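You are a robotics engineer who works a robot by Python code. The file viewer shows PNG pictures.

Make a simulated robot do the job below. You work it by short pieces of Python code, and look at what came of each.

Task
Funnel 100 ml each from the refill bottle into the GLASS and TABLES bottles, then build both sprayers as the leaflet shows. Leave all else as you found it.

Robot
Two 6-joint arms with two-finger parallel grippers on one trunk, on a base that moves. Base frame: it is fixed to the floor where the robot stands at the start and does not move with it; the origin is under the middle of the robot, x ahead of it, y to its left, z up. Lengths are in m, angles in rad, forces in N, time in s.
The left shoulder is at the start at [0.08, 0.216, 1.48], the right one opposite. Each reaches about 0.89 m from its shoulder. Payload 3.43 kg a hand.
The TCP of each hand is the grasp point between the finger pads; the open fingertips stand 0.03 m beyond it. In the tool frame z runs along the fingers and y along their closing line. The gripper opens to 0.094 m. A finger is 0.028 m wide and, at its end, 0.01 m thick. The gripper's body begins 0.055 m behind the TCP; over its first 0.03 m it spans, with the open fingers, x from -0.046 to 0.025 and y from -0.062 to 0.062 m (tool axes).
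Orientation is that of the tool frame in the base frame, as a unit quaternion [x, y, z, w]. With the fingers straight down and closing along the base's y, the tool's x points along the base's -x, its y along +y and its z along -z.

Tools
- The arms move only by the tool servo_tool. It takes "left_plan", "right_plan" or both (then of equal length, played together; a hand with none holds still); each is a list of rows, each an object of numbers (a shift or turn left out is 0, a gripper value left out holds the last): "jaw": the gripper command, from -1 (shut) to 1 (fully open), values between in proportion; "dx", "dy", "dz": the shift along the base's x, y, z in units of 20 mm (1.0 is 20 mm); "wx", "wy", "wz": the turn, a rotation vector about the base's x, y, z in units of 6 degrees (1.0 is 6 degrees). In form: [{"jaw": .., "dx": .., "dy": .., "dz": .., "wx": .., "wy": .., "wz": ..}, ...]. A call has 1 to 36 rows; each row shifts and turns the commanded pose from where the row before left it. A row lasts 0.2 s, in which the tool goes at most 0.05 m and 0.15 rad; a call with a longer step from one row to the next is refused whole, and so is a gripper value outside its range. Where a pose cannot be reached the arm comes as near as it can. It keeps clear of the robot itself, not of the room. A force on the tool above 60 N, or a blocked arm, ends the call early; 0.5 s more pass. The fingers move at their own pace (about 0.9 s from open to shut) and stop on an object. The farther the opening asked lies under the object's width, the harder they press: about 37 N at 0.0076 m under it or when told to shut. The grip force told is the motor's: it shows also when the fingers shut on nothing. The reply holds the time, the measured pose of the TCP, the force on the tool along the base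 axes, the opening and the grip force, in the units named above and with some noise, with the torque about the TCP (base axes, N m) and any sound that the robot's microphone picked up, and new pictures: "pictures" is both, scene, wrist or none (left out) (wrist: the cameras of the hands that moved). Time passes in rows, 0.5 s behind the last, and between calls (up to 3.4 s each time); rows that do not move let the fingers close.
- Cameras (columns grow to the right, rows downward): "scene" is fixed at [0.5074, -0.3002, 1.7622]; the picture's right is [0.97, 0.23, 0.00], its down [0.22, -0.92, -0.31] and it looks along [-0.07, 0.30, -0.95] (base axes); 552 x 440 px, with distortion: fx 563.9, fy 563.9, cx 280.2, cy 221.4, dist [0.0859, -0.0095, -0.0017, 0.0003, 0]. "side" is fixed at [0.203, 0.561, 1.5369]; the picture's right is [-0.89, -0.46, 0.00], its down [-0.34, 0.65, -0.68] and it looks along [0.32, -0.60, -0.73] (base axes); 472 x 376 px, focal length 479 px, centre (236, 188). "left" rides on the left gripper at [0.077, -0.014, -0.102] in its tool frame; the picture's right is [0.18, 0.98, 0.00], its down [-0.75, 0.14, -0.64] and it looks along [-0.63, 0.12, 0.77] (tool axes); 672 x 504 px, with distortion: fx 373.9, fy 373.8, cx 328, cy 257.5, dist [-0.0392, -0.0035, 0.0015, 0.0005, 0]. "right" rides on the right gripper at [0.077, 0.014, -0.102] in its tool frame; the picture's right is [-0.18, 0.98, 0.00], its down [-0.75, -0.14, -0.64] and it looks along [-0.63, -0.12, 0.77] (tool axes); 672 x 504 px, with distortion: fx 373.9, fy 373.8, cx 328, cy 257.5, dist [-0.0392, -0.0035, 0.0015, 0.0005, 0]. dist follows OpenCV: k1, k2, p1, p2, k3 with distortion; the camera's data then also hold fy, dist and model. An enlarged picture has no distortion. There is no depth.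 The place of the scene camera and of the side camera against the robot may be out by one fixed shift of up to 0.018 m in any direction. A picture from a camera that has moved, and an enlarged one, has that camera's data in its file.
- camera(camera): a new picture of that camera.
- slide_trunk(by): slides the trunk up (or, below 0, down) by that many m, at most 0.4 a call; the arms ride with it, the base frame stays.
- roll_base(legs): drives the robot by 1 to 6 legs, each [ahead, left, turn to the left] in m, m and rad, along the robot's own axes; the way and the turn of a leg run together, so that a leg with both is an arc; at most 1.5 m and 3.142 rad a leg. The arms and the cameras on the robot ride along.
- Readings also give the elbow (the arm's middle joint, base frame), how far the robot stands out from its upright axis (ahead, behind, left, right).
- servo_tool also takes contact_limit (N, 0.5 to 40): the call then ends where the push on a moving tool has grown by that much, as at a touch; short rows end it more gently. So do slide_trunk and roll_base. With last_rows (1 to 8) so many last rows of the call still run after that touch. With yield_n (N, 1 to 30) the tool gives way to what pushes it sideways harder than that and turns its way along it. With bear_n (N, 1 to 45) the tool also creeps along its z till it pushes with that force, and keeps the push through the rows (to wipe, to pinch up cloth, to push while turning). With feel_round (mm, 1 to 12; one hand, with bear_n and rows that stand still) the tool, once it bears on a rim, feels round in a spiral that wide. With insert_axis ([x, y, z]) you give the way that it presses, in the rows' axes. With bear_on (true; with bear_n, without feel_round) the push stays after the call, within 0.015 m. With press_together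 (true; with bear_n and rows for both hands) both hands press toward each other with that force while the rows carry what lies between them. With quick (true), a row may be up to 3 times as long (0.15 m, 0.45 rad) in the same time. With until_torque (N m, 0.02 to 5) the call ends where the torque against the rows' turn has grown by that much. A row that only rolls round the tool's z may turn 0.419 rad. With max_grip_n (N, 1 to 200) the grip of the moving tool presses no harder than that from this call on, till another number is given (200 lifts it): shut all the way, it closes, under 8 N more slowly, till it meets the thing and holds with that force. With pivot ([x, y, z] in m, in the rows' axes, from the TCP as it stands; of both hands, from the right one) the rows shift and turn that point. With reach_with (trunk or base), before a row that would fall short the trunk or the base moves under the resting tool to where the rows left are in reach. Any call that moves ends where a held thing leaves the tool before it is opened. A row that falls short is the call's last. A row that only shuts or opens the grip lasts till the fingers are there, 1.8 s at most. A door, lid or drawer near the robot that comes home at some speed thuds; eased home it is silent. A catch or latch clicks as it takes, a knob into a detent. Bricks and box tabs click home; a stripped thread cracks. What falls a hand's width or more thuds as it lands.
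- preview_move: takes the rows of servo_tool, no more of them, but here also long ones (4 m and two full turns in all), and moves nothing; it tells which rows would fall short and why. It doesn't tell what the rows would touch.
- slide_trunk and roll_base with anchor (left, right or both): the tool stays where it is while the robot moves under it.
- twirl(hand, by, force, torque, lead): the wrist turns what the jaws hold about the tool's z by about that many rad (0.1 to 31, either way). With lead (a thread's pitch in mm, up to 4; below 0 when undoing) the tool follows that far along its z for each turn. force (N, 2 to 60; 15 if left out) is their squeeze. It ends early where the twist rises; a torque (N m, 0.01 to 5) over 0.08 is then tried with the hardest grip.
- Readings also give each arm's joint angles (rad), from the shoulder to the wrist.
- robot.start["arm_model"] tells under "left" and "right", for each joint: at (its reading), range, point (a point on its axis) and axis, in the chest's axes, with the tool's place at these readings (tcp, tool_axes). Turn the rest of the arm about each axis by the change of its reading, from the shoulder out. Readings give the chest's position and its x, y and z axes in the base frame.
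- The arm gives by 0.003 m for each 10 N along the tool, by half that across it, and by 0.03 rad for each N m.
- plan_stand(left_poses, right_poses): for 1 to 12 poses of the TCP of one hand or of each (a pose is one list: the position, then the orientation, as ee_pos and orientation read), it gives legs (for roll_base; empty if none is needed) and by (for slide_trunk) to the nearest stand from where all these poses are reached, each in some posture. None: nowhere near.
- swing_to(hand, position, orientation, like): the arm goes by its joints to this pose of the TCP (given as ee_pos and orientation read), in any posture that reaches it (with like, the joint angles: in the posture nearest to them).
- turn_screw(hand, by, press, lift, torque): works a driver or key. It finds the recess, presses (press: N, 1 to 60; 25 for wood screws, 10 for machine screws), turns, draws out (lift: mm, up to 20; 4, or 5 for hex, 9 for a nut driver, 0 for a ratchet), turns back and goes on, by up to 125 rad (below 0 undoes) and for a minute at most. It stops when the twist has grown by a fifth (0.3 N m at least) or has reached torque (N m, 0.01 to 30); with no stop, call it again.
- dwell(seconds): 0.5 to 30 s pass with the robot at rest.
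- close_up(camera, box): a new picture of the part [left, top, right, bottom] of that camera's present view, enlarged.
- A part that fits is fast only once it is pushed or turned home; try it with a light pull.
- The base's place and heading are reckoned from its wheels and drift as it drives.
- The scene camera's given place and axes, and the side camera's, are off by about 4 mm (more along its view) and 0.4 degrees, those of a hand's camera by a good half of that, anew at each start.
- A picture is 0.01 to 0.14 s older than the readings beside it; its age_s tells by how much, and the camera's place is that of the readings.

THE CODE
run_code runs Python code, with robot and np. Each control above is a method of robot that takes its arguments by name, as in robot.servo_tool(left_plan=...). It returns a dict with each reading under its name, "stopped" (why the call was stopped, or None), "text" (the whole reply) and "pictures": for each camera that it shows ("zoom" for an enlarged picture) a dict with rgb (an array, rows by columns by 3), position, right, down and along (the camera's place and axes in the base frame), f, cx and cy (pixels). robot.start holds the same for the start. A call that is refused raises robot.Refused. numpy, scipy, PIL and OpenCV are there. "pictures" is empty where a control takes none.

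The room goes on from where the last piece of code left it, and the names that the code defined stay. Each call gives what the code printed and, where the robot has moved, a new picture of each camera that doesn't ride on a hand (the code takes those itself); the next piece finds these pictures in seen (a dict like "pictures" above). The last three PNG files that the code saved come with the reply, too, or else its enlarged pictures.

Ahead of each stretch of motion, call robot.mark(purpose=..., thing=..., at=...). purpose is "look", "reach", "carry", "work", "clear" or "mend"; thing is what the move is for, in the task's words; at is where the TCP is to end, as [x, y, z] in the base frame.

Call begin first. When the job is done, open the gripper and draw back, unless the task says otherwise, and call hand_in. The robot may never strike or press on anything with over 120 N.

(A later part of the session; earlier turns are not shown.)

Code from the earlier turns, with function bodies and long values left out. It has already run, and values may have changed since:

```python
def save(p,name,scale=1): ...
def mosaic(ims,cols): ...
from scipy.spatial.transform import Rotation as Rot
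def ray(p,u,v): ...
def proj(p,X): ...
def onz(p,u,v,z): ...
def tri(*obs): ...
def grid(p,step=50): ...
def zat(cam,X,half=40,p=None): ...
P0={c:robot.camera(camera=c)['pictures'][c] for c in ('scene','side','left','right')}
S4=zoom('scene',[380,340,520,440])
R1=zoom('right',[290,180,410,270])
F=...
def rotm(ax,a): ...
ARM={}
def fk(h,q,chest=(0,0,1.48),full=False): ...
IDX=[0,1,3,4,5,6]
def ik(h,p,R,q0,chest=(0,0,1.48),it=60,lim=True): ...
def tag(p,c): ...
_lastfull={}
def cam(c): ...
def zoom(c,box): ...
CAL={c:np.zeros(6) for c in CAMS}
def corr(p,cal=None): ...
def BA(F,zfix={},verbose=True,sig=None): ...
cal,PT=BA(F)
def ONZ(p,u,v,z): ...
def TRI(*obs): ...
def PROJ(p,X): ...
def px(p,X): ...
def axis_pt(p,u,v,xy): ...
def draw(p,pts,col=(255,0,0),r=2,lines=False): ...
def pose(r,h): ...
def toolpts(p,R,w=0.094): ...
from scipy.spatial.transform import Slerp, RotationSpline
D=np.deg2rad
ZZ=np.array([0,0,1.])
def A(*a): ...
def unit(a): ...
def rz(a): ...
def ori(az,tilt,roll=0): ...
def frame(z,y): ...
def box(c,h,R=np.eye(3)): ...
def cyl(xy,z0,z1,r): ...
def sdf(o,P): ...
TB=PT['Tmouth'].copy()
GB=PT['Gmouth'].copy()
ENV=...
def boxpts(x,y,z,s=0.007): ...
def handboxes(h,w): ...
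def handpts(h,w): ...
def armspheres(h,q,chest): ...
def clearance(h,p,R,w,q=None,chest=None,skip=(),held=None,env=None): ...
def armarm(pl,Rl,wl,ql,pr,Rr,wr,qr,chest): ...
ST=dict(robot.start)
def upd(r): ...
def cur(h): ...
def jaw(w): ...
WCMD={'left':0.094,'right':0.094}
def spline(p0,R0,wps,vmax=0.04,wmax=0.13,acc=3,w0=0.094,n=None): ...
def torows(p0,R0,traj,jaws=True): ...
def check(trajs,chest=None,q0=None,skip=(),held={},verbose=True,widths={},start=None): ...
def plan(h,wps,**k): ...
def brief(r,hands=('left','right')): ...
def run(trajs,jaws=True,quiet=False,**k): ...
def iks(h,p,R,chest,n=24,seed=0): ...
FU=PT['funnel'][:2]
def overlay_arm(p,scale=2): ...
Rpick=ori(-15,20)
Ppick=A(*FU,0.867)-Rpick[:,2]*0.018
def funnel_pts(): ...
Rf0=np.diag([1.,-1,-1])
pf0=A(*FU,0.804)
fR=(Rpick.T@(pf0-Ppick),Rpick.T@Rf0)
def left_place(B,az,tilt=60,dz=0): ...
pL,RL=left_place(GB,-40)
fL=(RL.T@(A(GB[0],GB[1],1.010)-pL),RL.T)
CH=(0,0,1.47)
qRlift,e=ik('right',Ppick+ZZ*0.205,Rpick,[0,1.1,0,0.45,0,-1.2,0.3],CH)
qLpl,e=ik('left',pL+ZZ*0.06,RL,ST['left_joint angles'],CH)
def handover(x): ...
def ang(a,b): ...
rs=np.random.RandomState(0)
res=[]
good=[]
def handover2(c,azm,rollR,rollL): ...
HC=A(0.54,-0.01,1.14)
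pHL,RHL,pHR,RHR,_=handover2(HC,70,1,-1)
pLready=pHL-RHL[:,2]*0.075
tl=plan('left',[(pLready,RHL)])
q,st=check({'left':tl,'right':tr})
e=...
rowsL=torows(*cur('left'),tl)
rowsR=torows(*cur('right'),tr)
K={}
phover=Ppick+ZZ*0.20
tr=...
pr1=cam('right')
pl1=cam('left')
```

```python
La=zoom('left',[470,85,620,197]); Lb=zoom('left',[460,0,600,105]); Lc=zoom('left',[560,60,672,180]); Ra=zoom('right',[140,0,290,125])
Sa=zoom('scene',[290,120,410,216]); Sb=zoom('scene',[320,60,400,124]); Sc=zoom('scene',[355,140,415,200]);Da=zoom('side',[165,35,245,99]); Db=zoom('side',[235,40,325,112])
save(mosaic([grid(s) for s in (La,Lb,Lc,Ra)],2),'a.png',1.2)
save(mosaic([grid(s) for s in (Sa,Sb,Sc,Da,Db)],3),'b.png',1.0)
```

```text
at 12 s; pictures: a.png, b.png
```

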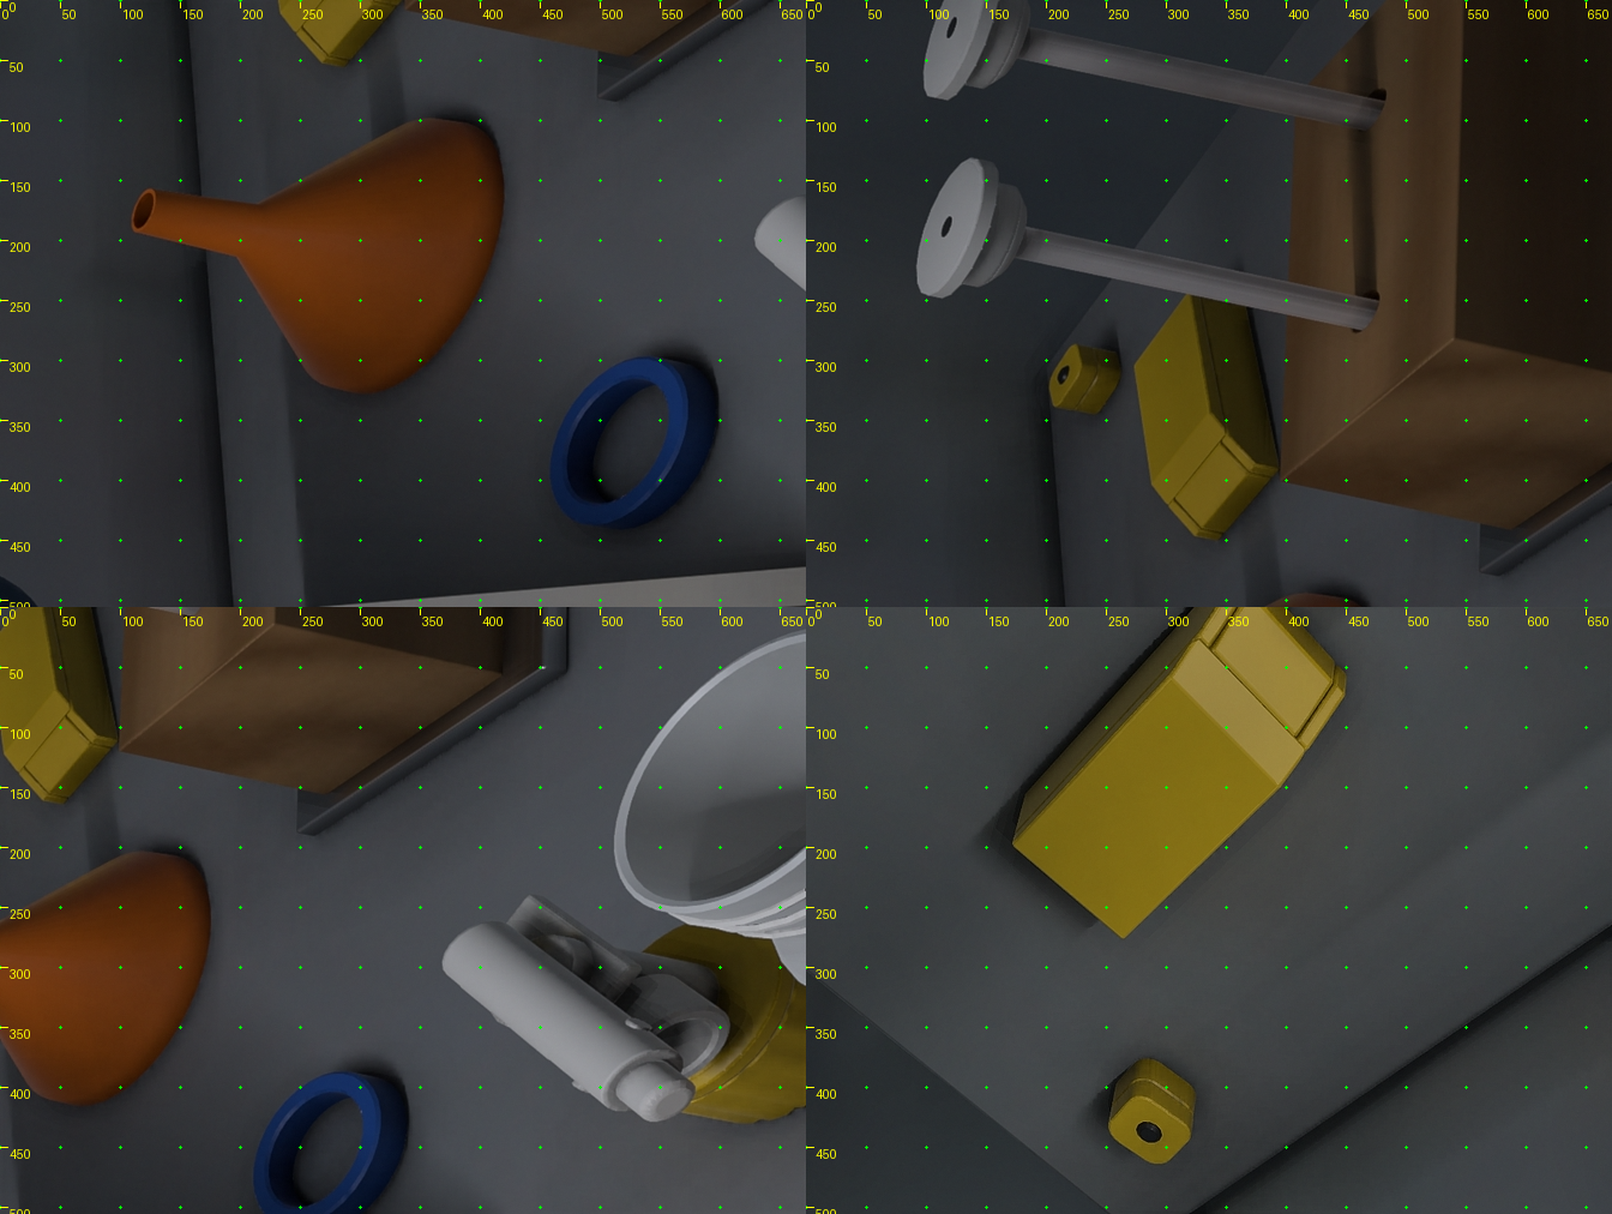

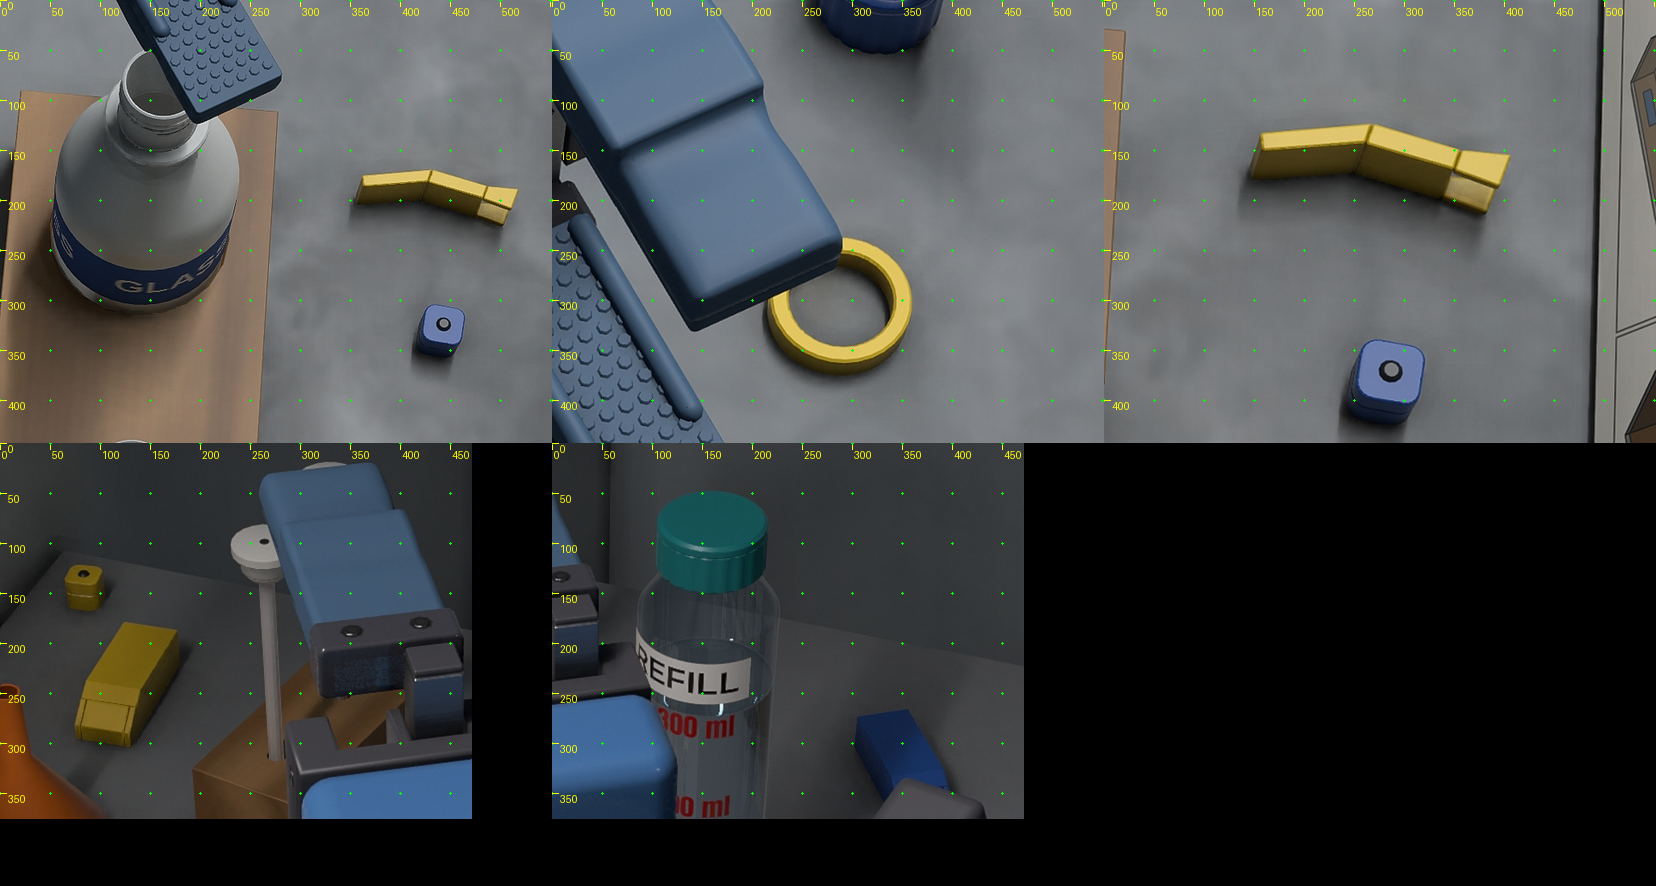

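```python
F['funnel'].append((La,120,175)); F['bring'].append((La,516,368))
F['tube1']=[(S4,213,290),(Lb,116.7,188.5),(Da,264,98)]; F['tube2'].append((Lb,121,22.5))
F['ynozzle']=[(Lb,214,313),(Ra,286,437.5),(Da,83,130)]
F['yshF']=[(Lb,274,304),(Ra,264,276),(Da,124,180)]; F['yshN']=[(Ra,172.5,197),(Da,178,187)]
F['holderFL'].append((Lc,452,51)); F['ytip'].append((Lc,556,412))
F['bnozzle'].append((Sc,287,370)); F['yring'].append((Sb,288,299)); F['rcap'].append((Db,160,76))
F['bshF']=[(Db,305,273),(R1,228,476)]; F['bshN']=[(Db,356,266),(R1,114,409)]
cal,PT=BA(F); CAL.update(cal)
FU=PT['funnel'][:2]
print([np.round(axis_pt(La,u/1.2,v/1.2,FU),4) for u,v in ((153,190),(135,231),(258,205),(238,257),(410,124),(305,374),(450,120),(340,391))])
```

```text
cost 13.771904087637687
scene [-0.0017 -0.0003 -0.0004  0.0015 -0.0021  0.0002]
side [-0.0006 -0.0006  0.0012  0.0024 -0.0055  0.0018]
left [-0.0004 -0.0002  0.0017  0.0029 -0.003  -0.    ]
right [ 0.0007 -0.0011 -0.0003  0.0008  0.0016 -0.0012]
shift [-0.0039 -0.0084  0.0002]
bpiston [ 0.6207 -0.005   0.8191] [('sc', 0.6), ('le', 0.3), ('si', 0.2)]
bnozzle [0.5991 0.0942 0.8145] [('le', 0.2), ('si', 0.3), ('sc', 0.2)]
Tmouth [ 0.4957 -0.0494  0.9744] [('le', 0.1), ('si', 0.5), ('sc', 0.2)]
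Gmouth [0.4759 0.0906 0.9747] [('le', 0.1), ('si', 0.2)]
yring [0.5225 0.2607 0.8073] [('le', 0.1), ('si', 0.2), ('sc', 0.2)]
bring [ 0.7279 -0.1398  0.8079] [('sc', 0.4), ('le', 0.2), ('si', 0.6), ('le', 0.1)]
ypiston [ 0.4775 -0.1585  0.8177] [('sc', 0.3), ('ri', 0.1), ('si', 0.1)]
funnel [ 0.808  -0.2321  0.88  ] [('sc', 0.1), ('si', 0.6), ('le', 0.3)]
ytip [ 0.6001 -0.0828  0.8608] [('sc', 0.5), ('le', 0.3), ('si', 1.3), ('le', 0.3)]
btip [0.556  0.3389 0.8606] [('sc', 0.1), ('si', 0.1)]
leafcorner [ 0.678  -0.0908  0.8043] [('sc', 0.4), ('le', 0.3), ('si', 0.9)]
rcap [ 0.5574 -0.2486  1.0027] [('sc', 0.3), ('si', 0.6), ('si', 0.4)]
tube2 [ 0.6983 -0.3105  0.9656] [('le', 0.1), ('sc', 0.1), ('le', 0.0)]
rackFR [ 0.4547 -0.1096  0.8483] [('sc', 0.3), ('si', 0.3)]
holderFL [ 0.6659 -0.2315  0.8054] [('sc', 0.2), ('le', 0.0), ('si', 0.8), ('le', 0.4)]
tube1 [ 0.698  -0.2599  0.9651] [('sc', 0.3), ('le', 0.1), ('si', 0.3)]
ynozzle [ 0.8898 -0.4083  0.8149] [('le', 0.2), ('ri', 0.2), ('si', 0.7)]
yshF [ 0.8489 -0.3791  0.817 ] [('le', 0.2), ('ri', 0.0), ('si', 0.3)]
yshN [ 0.8233 -0.3838  0.8182] [('ri', 0.1), ('si', 0.3)]
bshF [ 0.5435 -0.3997  0.8177] [('si', 0.1), ('ri', 0.0)]
bshN [ 0.5242 -0.4166  0.8178] [('si', 0.4), ('ri', 0.1)]
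[array([0.8794, 0.0057]), array([0.8804, 0.0055]), array([0.8481, 0.0071]), array([0.8484, 0.0071]), array([0.8152, 0.0343]), array([0.8171, 0.0344]), array([0.8046, 0.0372]), array([0.8049, 0.0373])]
at 12 s; pictures: none, as the robot has not moved
```

```python
TB=PT['Tmouth'].copy(); GB=PT['Gmouth'].copy(); RB=PT['rcap'][:2].copy()
Ppick=A(*FU,0.866)-Rpick[:,2]*0.018
robot.mark(purpose='reach',thing='funnel',at=[float(x) for x in Ppick])
r=upd(robot.slide_trunk(by=-0.205,anchor='left')); brief(r)
pr2=cam('right'); pl2=cam('left')
Ld=zoom('left',[430,60,610,195]); Rb=zoom('right',[230,80,430,230])
save(mosaic([grid(draw(pr2,[PT['funnel']])),grid(draw(Rb,[PT['funnel']])),grid(pl2),grid(draw(Ld,np.vstack([PT['funnel'],toolpts(*cur('right'),0.04)[:4]])))],2),'a.png',1.2)
```

```text
t=15.2 stopped=None chest=1.275
 left p=[0.4837, 0.0573, 1.1404] q=[-0.    0.02  0.    2.45  0.99 -1.16  1.03] w=0.0941 g=0.0 F=[0.5, -0.4, -0.5] T=[0.05, 0.02, 0.0]
 right p=[0.7977, -0.2301, 0.8919] q=[-0.    1.04  0.    0.52 -0.1  -1.22  0.29] w=0.0401 g=0.0 F=[-1.3, 0.0, -0.4] T=[0.02, -0.01, -0.03]
at 15 s; pictures: scene, side, a.png
```

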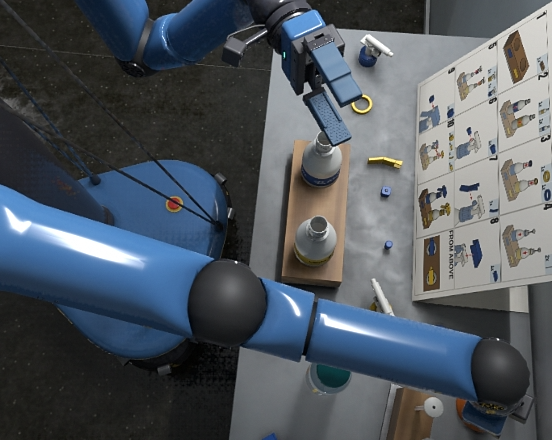

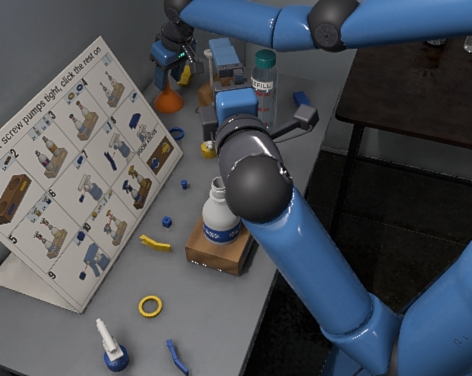

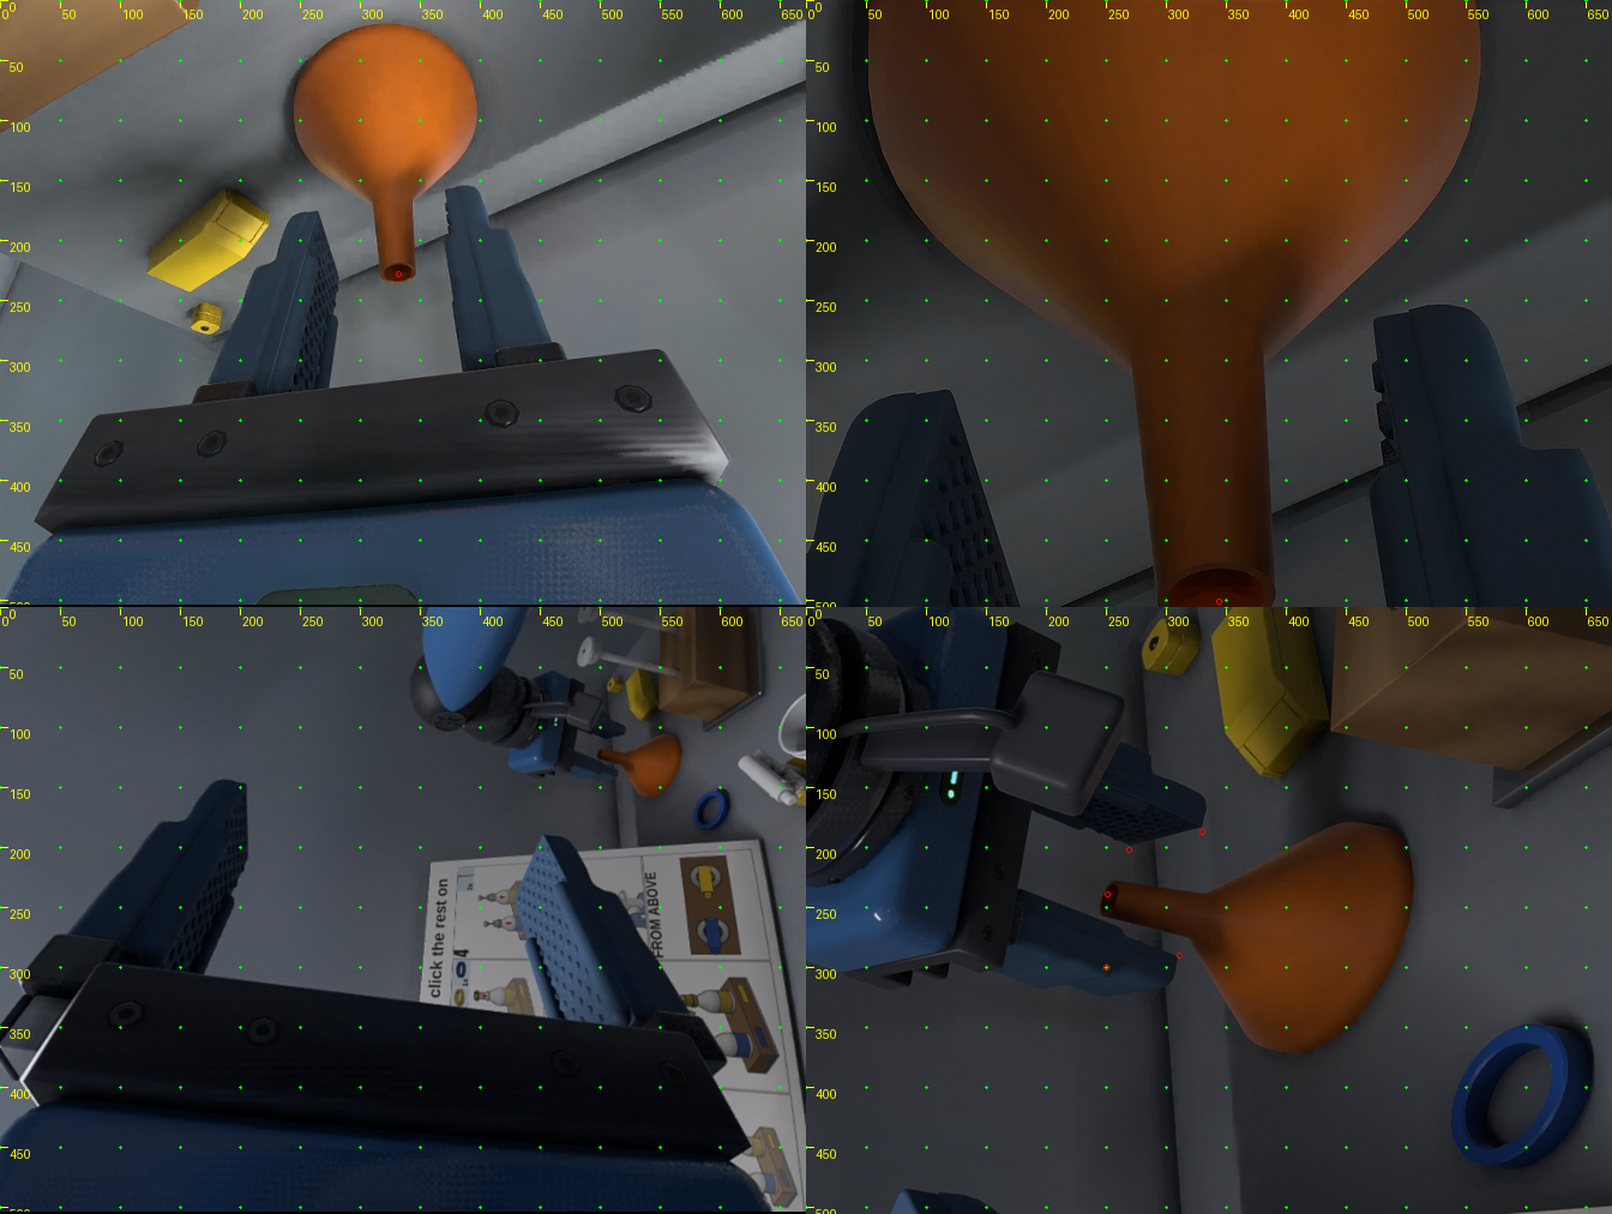

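```python
K['r2_ysh']=zoom('right',[110,150,260,290])
def grip(h,w=0.0,n=15,quiet=False):
    r=upd(robot.servo_tool(**{h+'_plan':[{'jaw':jaw(w)}]},max_grip_n=n)); WCMD[h]=w
    if not quiet: brief(r,[h])
    return r
tr=plan('right',[(Ppick,Rpick,0.022)],vmax=0.008)
r=run({'right':tr})
r=grip('right',0,15)
pg,Rg=cur('right'); FUNNEL_GRASP=(pg.copy(),Rg.copy())
pr3=cam('right'); Rc=zoom('right',[230,0,430,250])
save(mosaic([grid(draw(pr3,[PT['funnel']])),grid(draw(Rc,[PT['funnel']]))],2),'a.png',1.2)
```

```text
t=16.2 stopped=None chest=1.273
 right p=[0.8032, -0.2306, 0.8848] q=[-0.    1.18  0.    0.2  -0.1  -1.05  0.3 ] w=0.0219 g=0.1 F=[-0.9, -0.6, 0.1] T=[0.02, 0.04, -0.02]
 right joints allow a turn about the tool's z of: [2.618, -3.316]
  off(mm,deg) right [ 1.1 -0.1  1.9] [0.06 0.25 0.3 ]
t=17.1 stopped=None chest=1.273
 right p=[0.8027, -0.2304, 0.8832] q=[-0.    1.18  0.    0.21 -0.1  -1.06  0.3 ] w=0.0128 g=9.6 F=[-0.2, -0.2, -0.2] mean=[-0.09, 0.05, -0.01] T=[0.0, 0.04, 0.01]
 right joints allow a turn about the tool's z of: [2.618, -3.316]
at 17 s; pictures: scene, side, a.png
```

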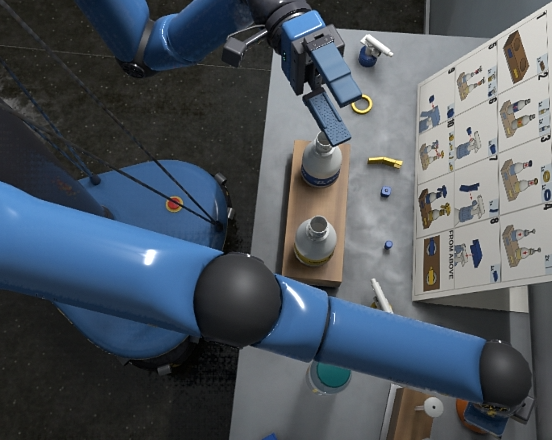

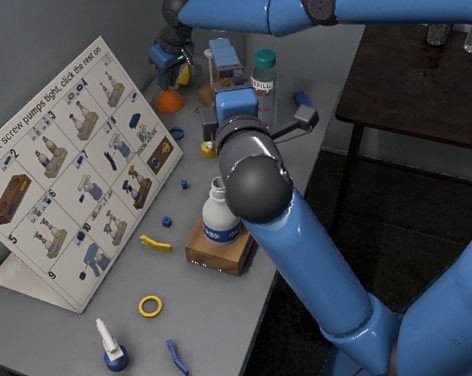

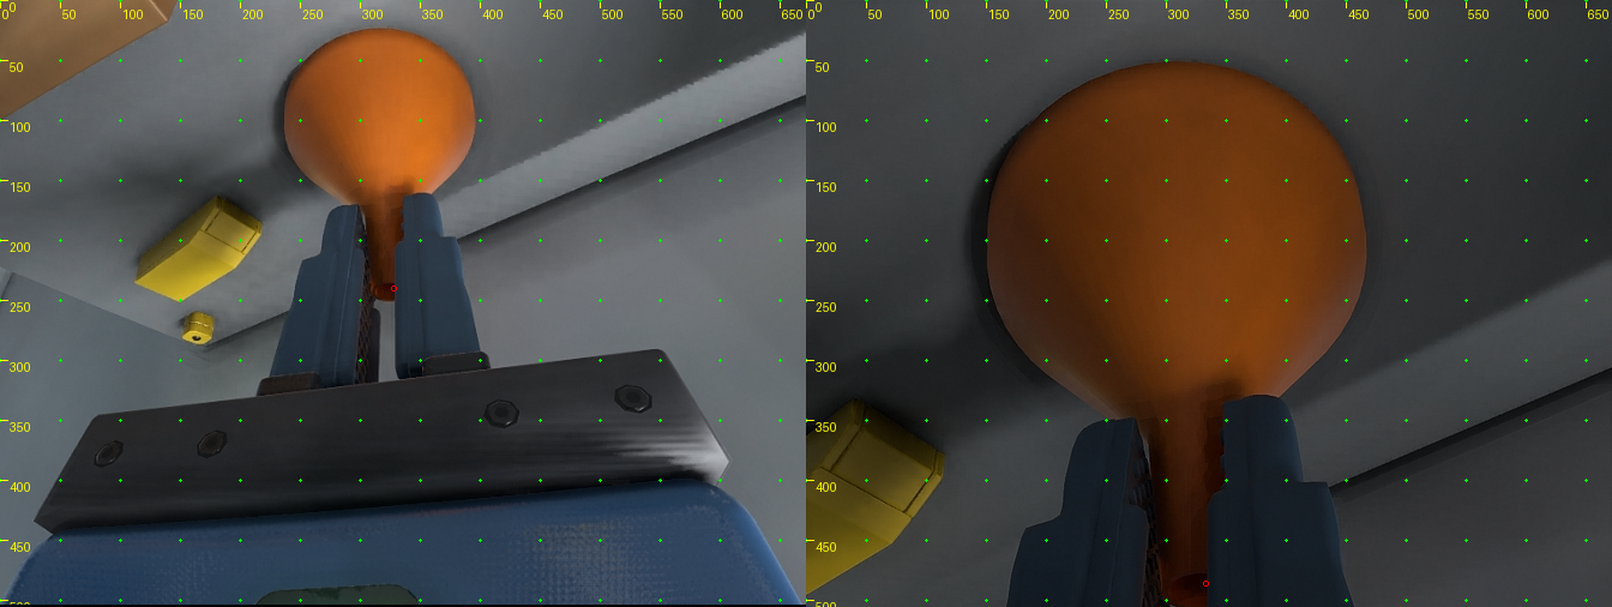

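```python
robot.mark(purpose='carry',thing='funnel',at=[float(x) for x in pHR])
r=upd(robot.slide_trunk(by=0.205,anchor='left')); brief(r)
r=robot.camera(camera='right'); print(r.keys()); 
def cam(c):
    r=robot.camera(camera=c)
    if 'left_ee_pos' in r: upd(r)
    p=tag(r['pictures'][c],c); _lastfull[c]=p
    return p
pr4=cam('right'); pl4=cam('left'); print(ST['time'],cur('right')[0])
def ring(c,Rm,r,n=48): return c+np.array([[r*np.cos(a),r*np.sin(a),0] for a in np.linspace(0,2*np.pi,n)])@Rm.T
pg,Rg=FUNNEL_GRASP
fR=(Rg.T@(A(*FU,0.805)-pg),Rg.T@Rf0); fR[0][1]=0; print(fR)
def funnel_draw(p,c,Rm):
    for z,rr in ((0.005,0.0368),(-0.005,0.0368),(-0.043,0.007),(-0.075,0.0056)):
        p=draw(p,ring(c+Rm[:,2]*z,Rm,rr),lines=True,col=(0,255,255))
    return p
p,R=cur('right'); Le=zoom('left',[270,30,490,195])
save(mosaic([grid(funnel_draw(x,p+R@fR[0],R@fR[1])) for x in (pr4,Le)],2),'a.png',1.3)
```

```text
t=20.8 stopped=None chest=1.480
 left p=[0.4848, 0.057, 1.139] q=[-0.01 -0.23  0.    1.98  1.42 -0.88  0.23] w=0.0941 g=0.0 F=[0.1, -0.2, 0.1] T=[-0.01, -0.02, 0.01]
 right p=[0.8021, -0.2306, 1.0889] q=[-0.    1.18  0.    0.2  -0.1  -1.05  0.3 ] w=0.0127 g=14.2 F=[-0.7, -0.4, -0.2] T=[-0.04, -0.03, 0.0]
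dict_keys(['stopped', 'text', 'taken', 'pictures'])
20.8 [ 0.8021 -0.2306  1.0889]
(array([0.0212, 0.    , 0.0755]), array([[-0.9104, -0.2388,  0.3378],
       [ 0.2537, -0.9673,  0.0001],
       [ 0.3267,  0.0858,  0.9412]]))
at 21 s; pictures: scene, side, a.png
```

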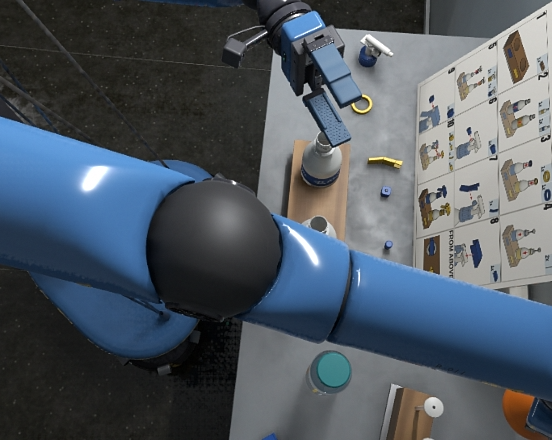

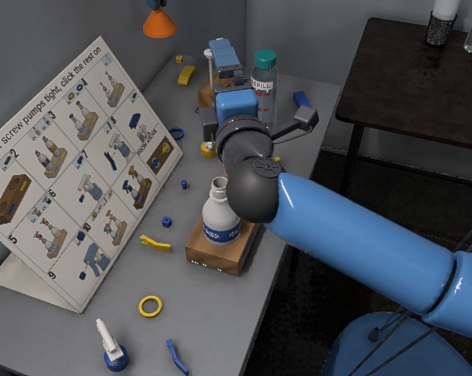

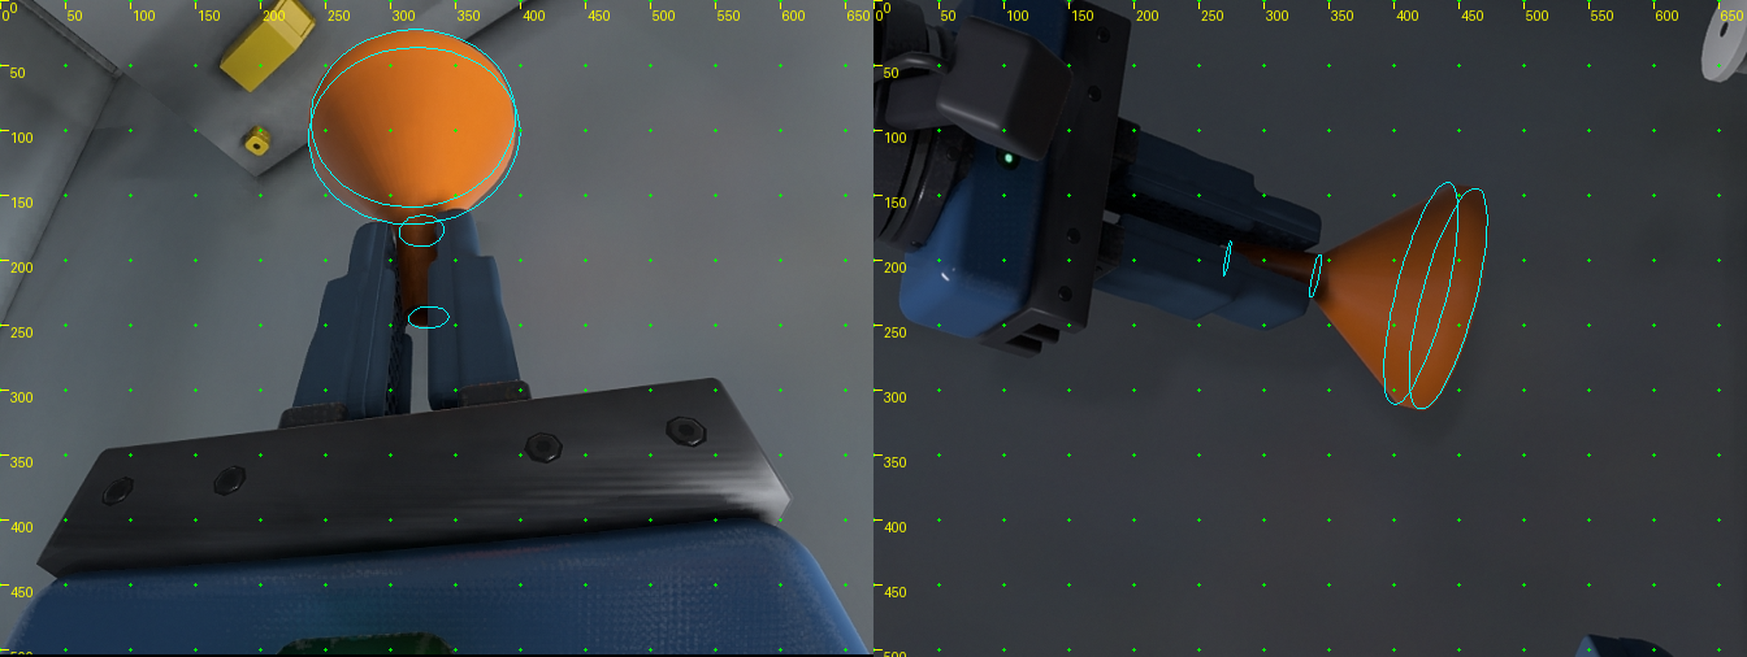

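```python
MOUNT={}
for h in('left','right'):
    p,R=pose(robot.start,h); c=robot.start['pictures'][h]; Rc_=Rot.from_matrix(np.array([c['right'],c['down'],c['along']]).T).as_matrix()
    MOUNT[h]=(R.T@(c['position']-p),R.T@Rc_); print(MOUNT[h])
def toolpose(pic):
    h=pic['cam']; Rc_=Rot.from_matrix(np.array([pic['right'],pic['down'],pic['along']]).T).as_matrix()
    R=Rc_@MOUNT[h][1].T; return np.array(pic['position'])-R@MOUNT[h][0],R
print(toolpose(pr4)[0],toolpose(pl4)[0])
for k in('funnel','funnel2','spout'): ENV.pop(k,None)
FP=np.array([[r_*np.cos(a),r_*np.sin(a),z] for z,r_ in ((0.005,0.037),(-0.005,0.037),(-0.024,0.022),(-0.043,0.007),(-0.06,0.0065),(-0.075,0.0057)) for a in np.linspace(0,2*np.pi,12,endpoint=False)])
heldR=fR[0]+FP@fR[1].T
pHL,RHL,pHR,RHR,RfH=handover2(HC,70,1,-1); print(pHL,pHR)
Rm=Slerp([0,1],Rot.from_matrix([cur('right')[1],RHR]))
tr=plan('right',[(A(0.77,-0.23,1.10),Rm(0.06).as_matrix()),(A(0.62,-0.18,1.14),Rm(0.55).as_matrix()),(pHR,RHR)])
q,st=check({'right':tr},held={'right':heldR},widths={'right':0.013})
# funnel against left hand
pl,Rl=cur('left'); print(min(min(sdf(box(pl+Rl@A(*[np.mean(x) for x in b[1:]]),[(x[1]-x[0])/2 for x in b[1:]],Rl),p+heldR@R.T).min() for b in handboxes('left',0.094)) for p,R,w in tr))
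```

```text
(array([ 0.078 , -0.0147, -0.1015]), array([[ 0.1839, -0.7533, -0.6314],
       [ 0.9829,  0.1388,  0.1207],
       [-0.0032, -0.6429,  0.766 ]]))
(array([ 0.077 ,  0.0132, -0.1042]), array([[-0.1802, -0.7544, -0.6312],
       [ 0.9836, -0.1384, -0.1155],
       [-0.0002, -0.6417,  0.7669]]))
[ 0.8032 -0.2308  1.0869] [0.4838 0.057  1.1384]
[ 0.5323 -0.0008  1.14  ] [ 0.5077 -0.0814  1.14  ]
rows 15 {'right': {'err': 1.0547, 'dq': 3.06, 'marg': 0.0, 'err_i': 0, 'dq_i': 0, 'j': (5, 0)}} armarm (0.0834, 'leftfinger', 'rightfinger', 14)
  near: [('r', 'tube1h', 0.0597, 'held', 2), ('r', 'tube1', 0.0649, 'held', 2), ('r', 'tube2h', 0.0823, 'held', 1), ('r', 'tube2', 0.0908, 'held', 1), ('r', 'rcap', 0.1073, 'body', 11), ('r', 'refill', 0.1199, 'held', 5), ('r', 'Tneck', 0.1226, 'held', 11)]
  q: {'right': array([0.33, 0.14, 0.  , 2.57, 2.86, 2.01, 3.  ])}
0.03744359754848475
at 21 s; pictures: none, as the robot has not moved
```

```python
def ik(h,p,R,q0,chest=(0,0,1.48),it=80,lim=True):
    q=np.array(q0,float); m=ARM[h]; lam=1e-4
    def err(q):
        pp,RR,pts,axs=fk(h,q,chest,True)
        return np.r_[p-pp,0.3*Rot.from_matrix(R@RR.T).as_rotvec()],pp,pts,axs
    e,pp,pts,axs=err(q)
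    for k in range(it):
        if np.linalg.norm(e)<2e-5 or lam>10: break
        J=np.array([np.r_[np.cross(axs[i],pp-pts[i]),0.3*axs[i]] for i in IDX]).T
        dq=J.T@np.linalg.solve(J@J.T+lam*np.eye(6),e)
        n=np.abs(dq).max()
        if n>0.3: dq*=0.3/n
        q2=q.copy(); q2[IDX]+=dq
        if lim: q2=np.clip(q2,m['rng'][:,0],m['rng'][:,1])
        o=err(q2)
        if np.linalg.norm(o[0])<np.linalg.norm(e): q=q2; e,pp,pts,axs=o; lam=max(lam/4,1e-7)
        else: lam*=6
    return q,float(np.linalg.norm(e))
tr=plan('right',[(A(0.77,-0.23,1.105),Rm(0.03).as_matrix()),(A(0.62,-0.18,1.14),Rm(0.55).as_matrix()),(pHR,RHR)])
q,st=check({'right':tr},held={'right':heldR},widths={'right':0.013})
print(robot.preview_move(right_plan=torows(*cur('right'),tr))['text'])
```

```text
rows 15 {'right': {'err': 0.1935, 'dq': 0.18, 'marg': 0.0, 'err_i': 12, 'dq_i': 6, 'j': (3, 0)}} armarm (0.0834, 'leftfinger', 'rightfinger', 14)
  near: [('r', 'rcap', -0.0557, 'wrist', 13), ('r', 'refill', -0.0457, 'wrist', 14), ('r', 'tube1h', 0.0639, 'held', 1), ('r', 'tube1', 0.0688, 'held', 2), ('r', 'tube2h', 0.0698, 'wrist', 11), ('r', 'tube2', 0.0844, 'wrist', 10), ('r', 'ypump', 0.1034, 'wrist', 14)]
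  q: {'right': array([ 0.13,  0.7 ,  0.  ,  0.03,  2.01, -1.56, -0.92])}
every row is in reach
at 21 s; pictures: scene, side
```

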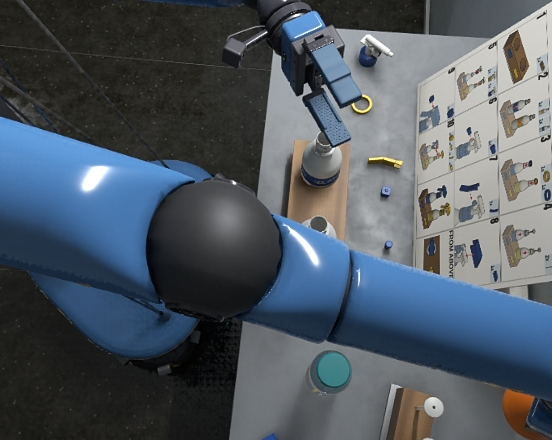

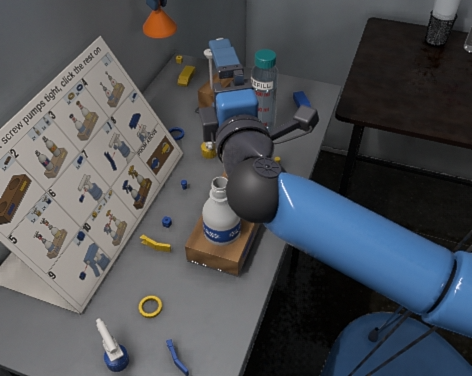

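```python
for h in ARM: ARM[h]['rng'][3,0]=0.25
q,st=check({'right':tr},held={'right':heldR},widths={'right':0.013})
MLOG=[]
_run=run
def run(trajs,jaws=True,quiet=False,**k):
    r=_run(trajs,jaws,quiet,pictures='wrist',**k)
    for h in trajs:
        if h in r['pictures']:
            p,R=pose(r,h); c=r['pictures'][h]; MLOG.append((h,r['time'],R.T@(c['position']-p),c['position']-p-R@A(0.077,0.014 if h=='right' else -0.014,-0.102)))
    return r
r=run({'right':tr[:3]},jaws=False)
if r['right_joint angles'][3]>0.35:
    r=run({'right':tr[3:]},jaws=False)
print(MLOG)
pl5=cam('left'); pr5=cam('right'); p,R=cur('right'); print(toolpose(pr5)[0],p)
Se=zoom('scene',[240,100,440,300])
save(mosaic([grid(funnel_draw(x,p+R@fR[0],R@fR[1])) for x in (pl5,pr5,Se)],3),'a.png',0.95)
```

```text
rows 15 {'right': {'err': 0.0409, 'dq': 0.96, 'marg': -0.05, 'err_i': 1, 'j': (3, 1), 'dq_i': 2}} armarm (0.0834, 'leftfinger', 'rightfinger', 14)
  near: [('r', 'tube1h', 0.0639, 'held', 1), ('r', 'tube1', 0.0688, 'held', 2), ('r', 'tube2h', 0.0836, 'held', 1), ('r', 'tube2', 0.0917, 'held', 1), ('r', 'rcap', 0.1068, 'body', 11), ('r', 'refill', 0.1198, 'held', 5), ('r', 'Tneck', 0.123, 'held', 11)]
  q: {'right': array([ 0.08, -0.16,  0.  ,  1.92,  1.44, -0.96,  0.23])}
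t=22.6 stopped=None chest=1.481
 right p=[0.7393, -0.227, 1.1161] q=[ 0.05  0.74  0.    1.17  0.09 -1.52  0.26] w=0.0127 g=14.7 F=[-0.2, -0.6, 0.2] T=[0.0, 0.0, 0.01]
 right joints allow a turn about the tool's z of: [2.618, -3.142]
  off(mm,deg) right [-0.8  0.2  1.4] [0.05 0.   0.16]
t=25.5 stopped=None chest=1.479
 right p=[0.5078, -0.0827, 1.1386] q=[ 0.08 -0.17  0.    1.93  1.44 -0.95  0.23] w=0.0127 g=14.4 F=[-1.0, 0.9, -0.5] T=[-0.02, -0.01, -0.03]
 right joints allow a turn about the tool's z of: [2.618, -3.142]
  off(mm,deg) right [ 0.1 -1.3 -1.4] [ 0.1   0.05 -0.46]
[('right', 22.6, array([ 0.0751,  0.0136, -0.1027]), array([ 0.0014, -0.001 ,  0.0012])), ('right', 25.5, array([ 0.0778,  0.0173, -0.1026]), array([-0.0009,  0.0001,  0.0033]))]
[ 0.5083 -0.0811  1.1422] [ 0.5078 -0.0827  1.1386]
at 25 s; pictures: scene, side, a.png
```

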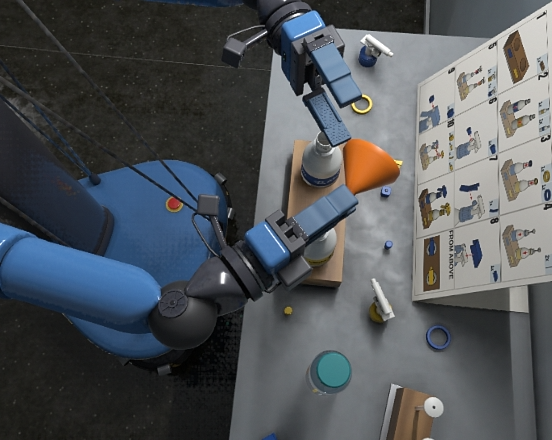

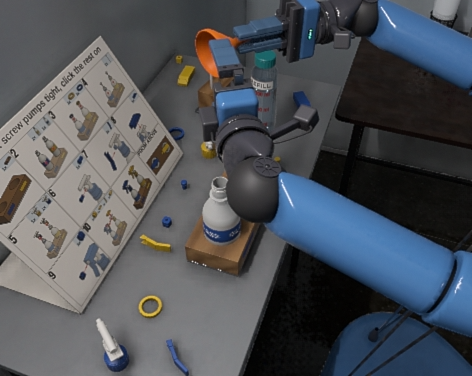

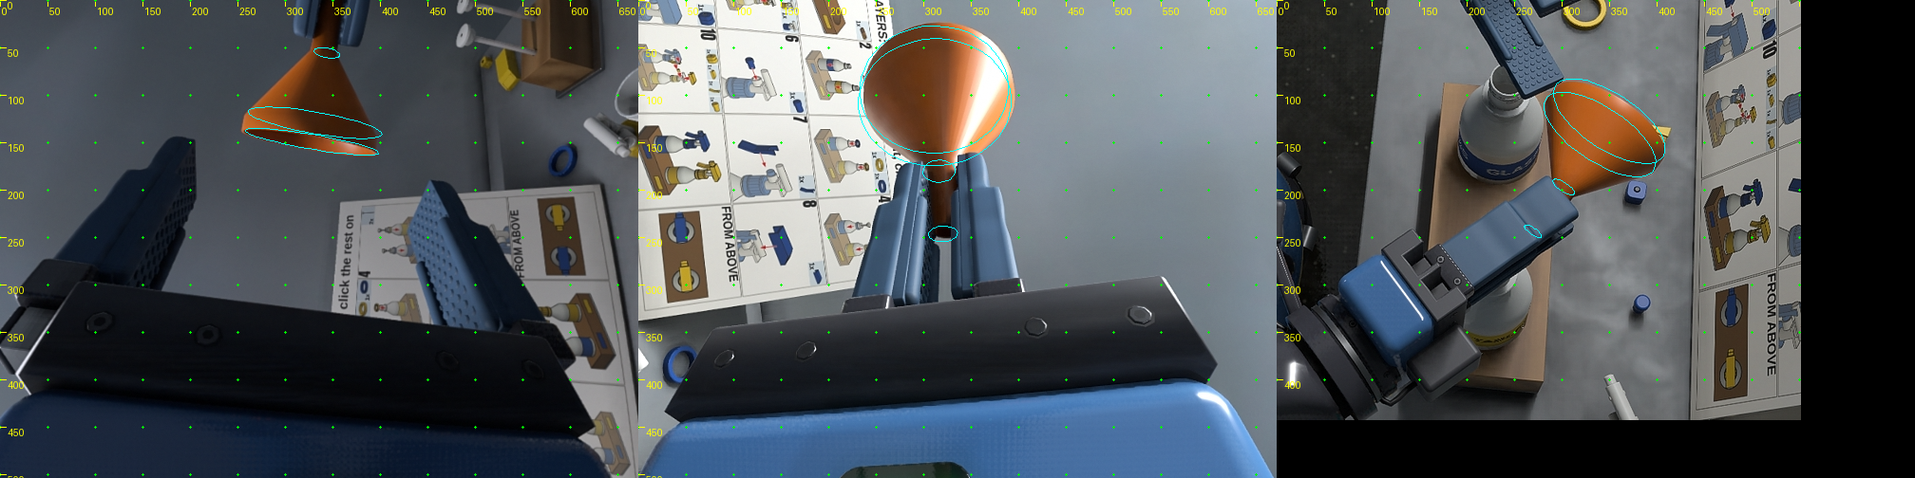

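```python
for h in('left','right'): MOUNT[h]=(A(0.077,0.014 if h=='right' else -0.014,-0.102),MOUNT[h][1])
for nm,pc in (('r0',P0['right']),('r1',pr1),('r2',pr2),('r3',pr3),('r4',pr4),('r5',pr5),('l0',P0['left']),('l1',pl1),('l2',pl2),('l4',pl4),('l5',pl5)):
    p,R=toolpose(pc); ref=ori(0,0) if nm[1]=='0' else (RHL if nm[0]=='l' else (RHR if nm=='r5' else Rpick))
    print(nm,p,np.rad2deg(Rot.from_matrix(R@ref.T).as_rotvec()).round(2))
for h in('left','right'):
    Rc_=np.array(ST['chest axes']).T
    p,R=fk(h,ST[h+'_joint angles'],(0,0,0)); print(h,Rc_@p+ST['chest position'],cur(h)[0])
print(ST['chest axes'],ST['chest position'],ST['robot x, y, heading'])
print(pLready,pHR)
```

```text
r0 [ 0.377  -0.3726  1.0012] [-0.11 -0.   -0.11]
r1 [ 0.799  -0.2325  1.0976] [-0.01 -0.25 -0.31]
r2 [ 0.7988 -0.2315  0.8926] [ 0.06 -0.25 -0.3 ]
r3 [ 0.8039 -0.2317  0.8845] [0.08 0.18 0.09]
r4 [ 0.8023 -0.2314  1.089 ] [0.1  0.27 0.05]
r5 [ 0.5068 -0.0828  1.1414] [ 0.19  0.32 -0.55]
l0 [ 0.5271 -0.0626  1.0821] [-0.11  0.    0.  ]
l1 [0.4835 0.056  1.139 ] [ 0.16 -0.   -0.16]
l2 [0.483  0.0568 1.1399] [-0.28 -0.08 -0.05]
l4 [0.4833 0.0559 1.1391] [-0.28 -0.16 -0.08]
l5 [0.4834 0.0559 1.1396] [-0.27 -0.17 -0.08]
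left [0.4844 0.0562 1.1387] [0.4837 0.0567 1.1399]
right [ 0.5075 -0.0829  1.1386] [ 0.5078 -0.0827  1.1386]
[[1.0, 0.0, -0.0002], [0.0, 1.0, 0.0], [0.0002, 0.0, 1.0]] [0.0006, -0.0004, 1.4789] [0.0016, 0.0014, -0.001]
[0.4841 0.0566 1.14  ] [ 0.5077 -0.0814  1.14  ]
at 25 s; pictures: none, as the robot has not moved
```

```python
robot.mark(purpose='reach',thing='funnel',at=[float(x) for x in pHL])
pr_,Rr_=cur('right'); cF=pr_+Rr_@fR[0]; print(cF)
pHL2=A(cF[0],cF[1],1.140)-RHL@fL[0]
tl=plan('left',[(pHL2,RHL)],vmax=0.02)
r=run({'left':tl})
pl6=cam('left')
r=grip('left',0,12)
pl7=cam('left'); p,R=cur('right'); Sf=zoom('scene',[300,100,420,220])
save(mosaic([grid(funnel_draw(x,p+R@fR[0],R@fR[1])) for x in (pl6,pl7,Sf)],3),'a.png',0.95); brief(r)
```

```text
[ 0.5407 -0.0115  1.1387]
t=27.1 stopped=None chest=1.479
 left p=[0.5343, -0.0022, 1.1391] q=[-0.19 -0.08  0.    1.84  1.35 -0.71  0.29] w=0.0941 g=0.1 F=[-0.2, -0.7, 0.0] T=[0.03, -0.01, 0.04]
 left joints allow a turn about the tool's z of: [3.316, -2.618]
  off(mm,deg) left [ 1.3  0.1 -0.9] [-0.08 -0.03 -0.13]
t=29.3 stopped=None chest=1.479
 left p=[0.5346, -0.0036, 1.1383] q=[-0.19 -0.08  0.    1.84  1.34 -0.71  0.3 ] w=0.0705 g=9.5 F=[0.1, 0.4, 1.4] mean=[0.15, 0.0, 0.46] T=[-0.02, 0.0, -0.04]
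 left joints allow a turn about the tool's z of: [3.316, -2.618]
t=29.3 stopped=None chest=1.479
 left p=[0.5346, -0.0036, 1.1383] q=[-0.19 -0.08  0.    1.84  1.34 -0.71  0.3 ] w=0.0705 g=9.5 F=[0.1, 0.4, 1.4] mean=[0.15, 0.0, 0.46] T=[-0.02, 0.0, -0.04]
 right p=[0.5078, -0.0829, 1.1384] q=[ 0.08 -0.17  0.    1.93  1.43 -0.96  0.24] w=0.0125 g=12.2 F=[0.2, -0.2, -1.9] mean=[-0.2, -0.18, -0.63] T=[-0.08, 0.06, 0.01]
 left joints allow a turn about the tool's z of: [3.316, -2.618]
at 29 s; pictures: scene, side, a.png
```

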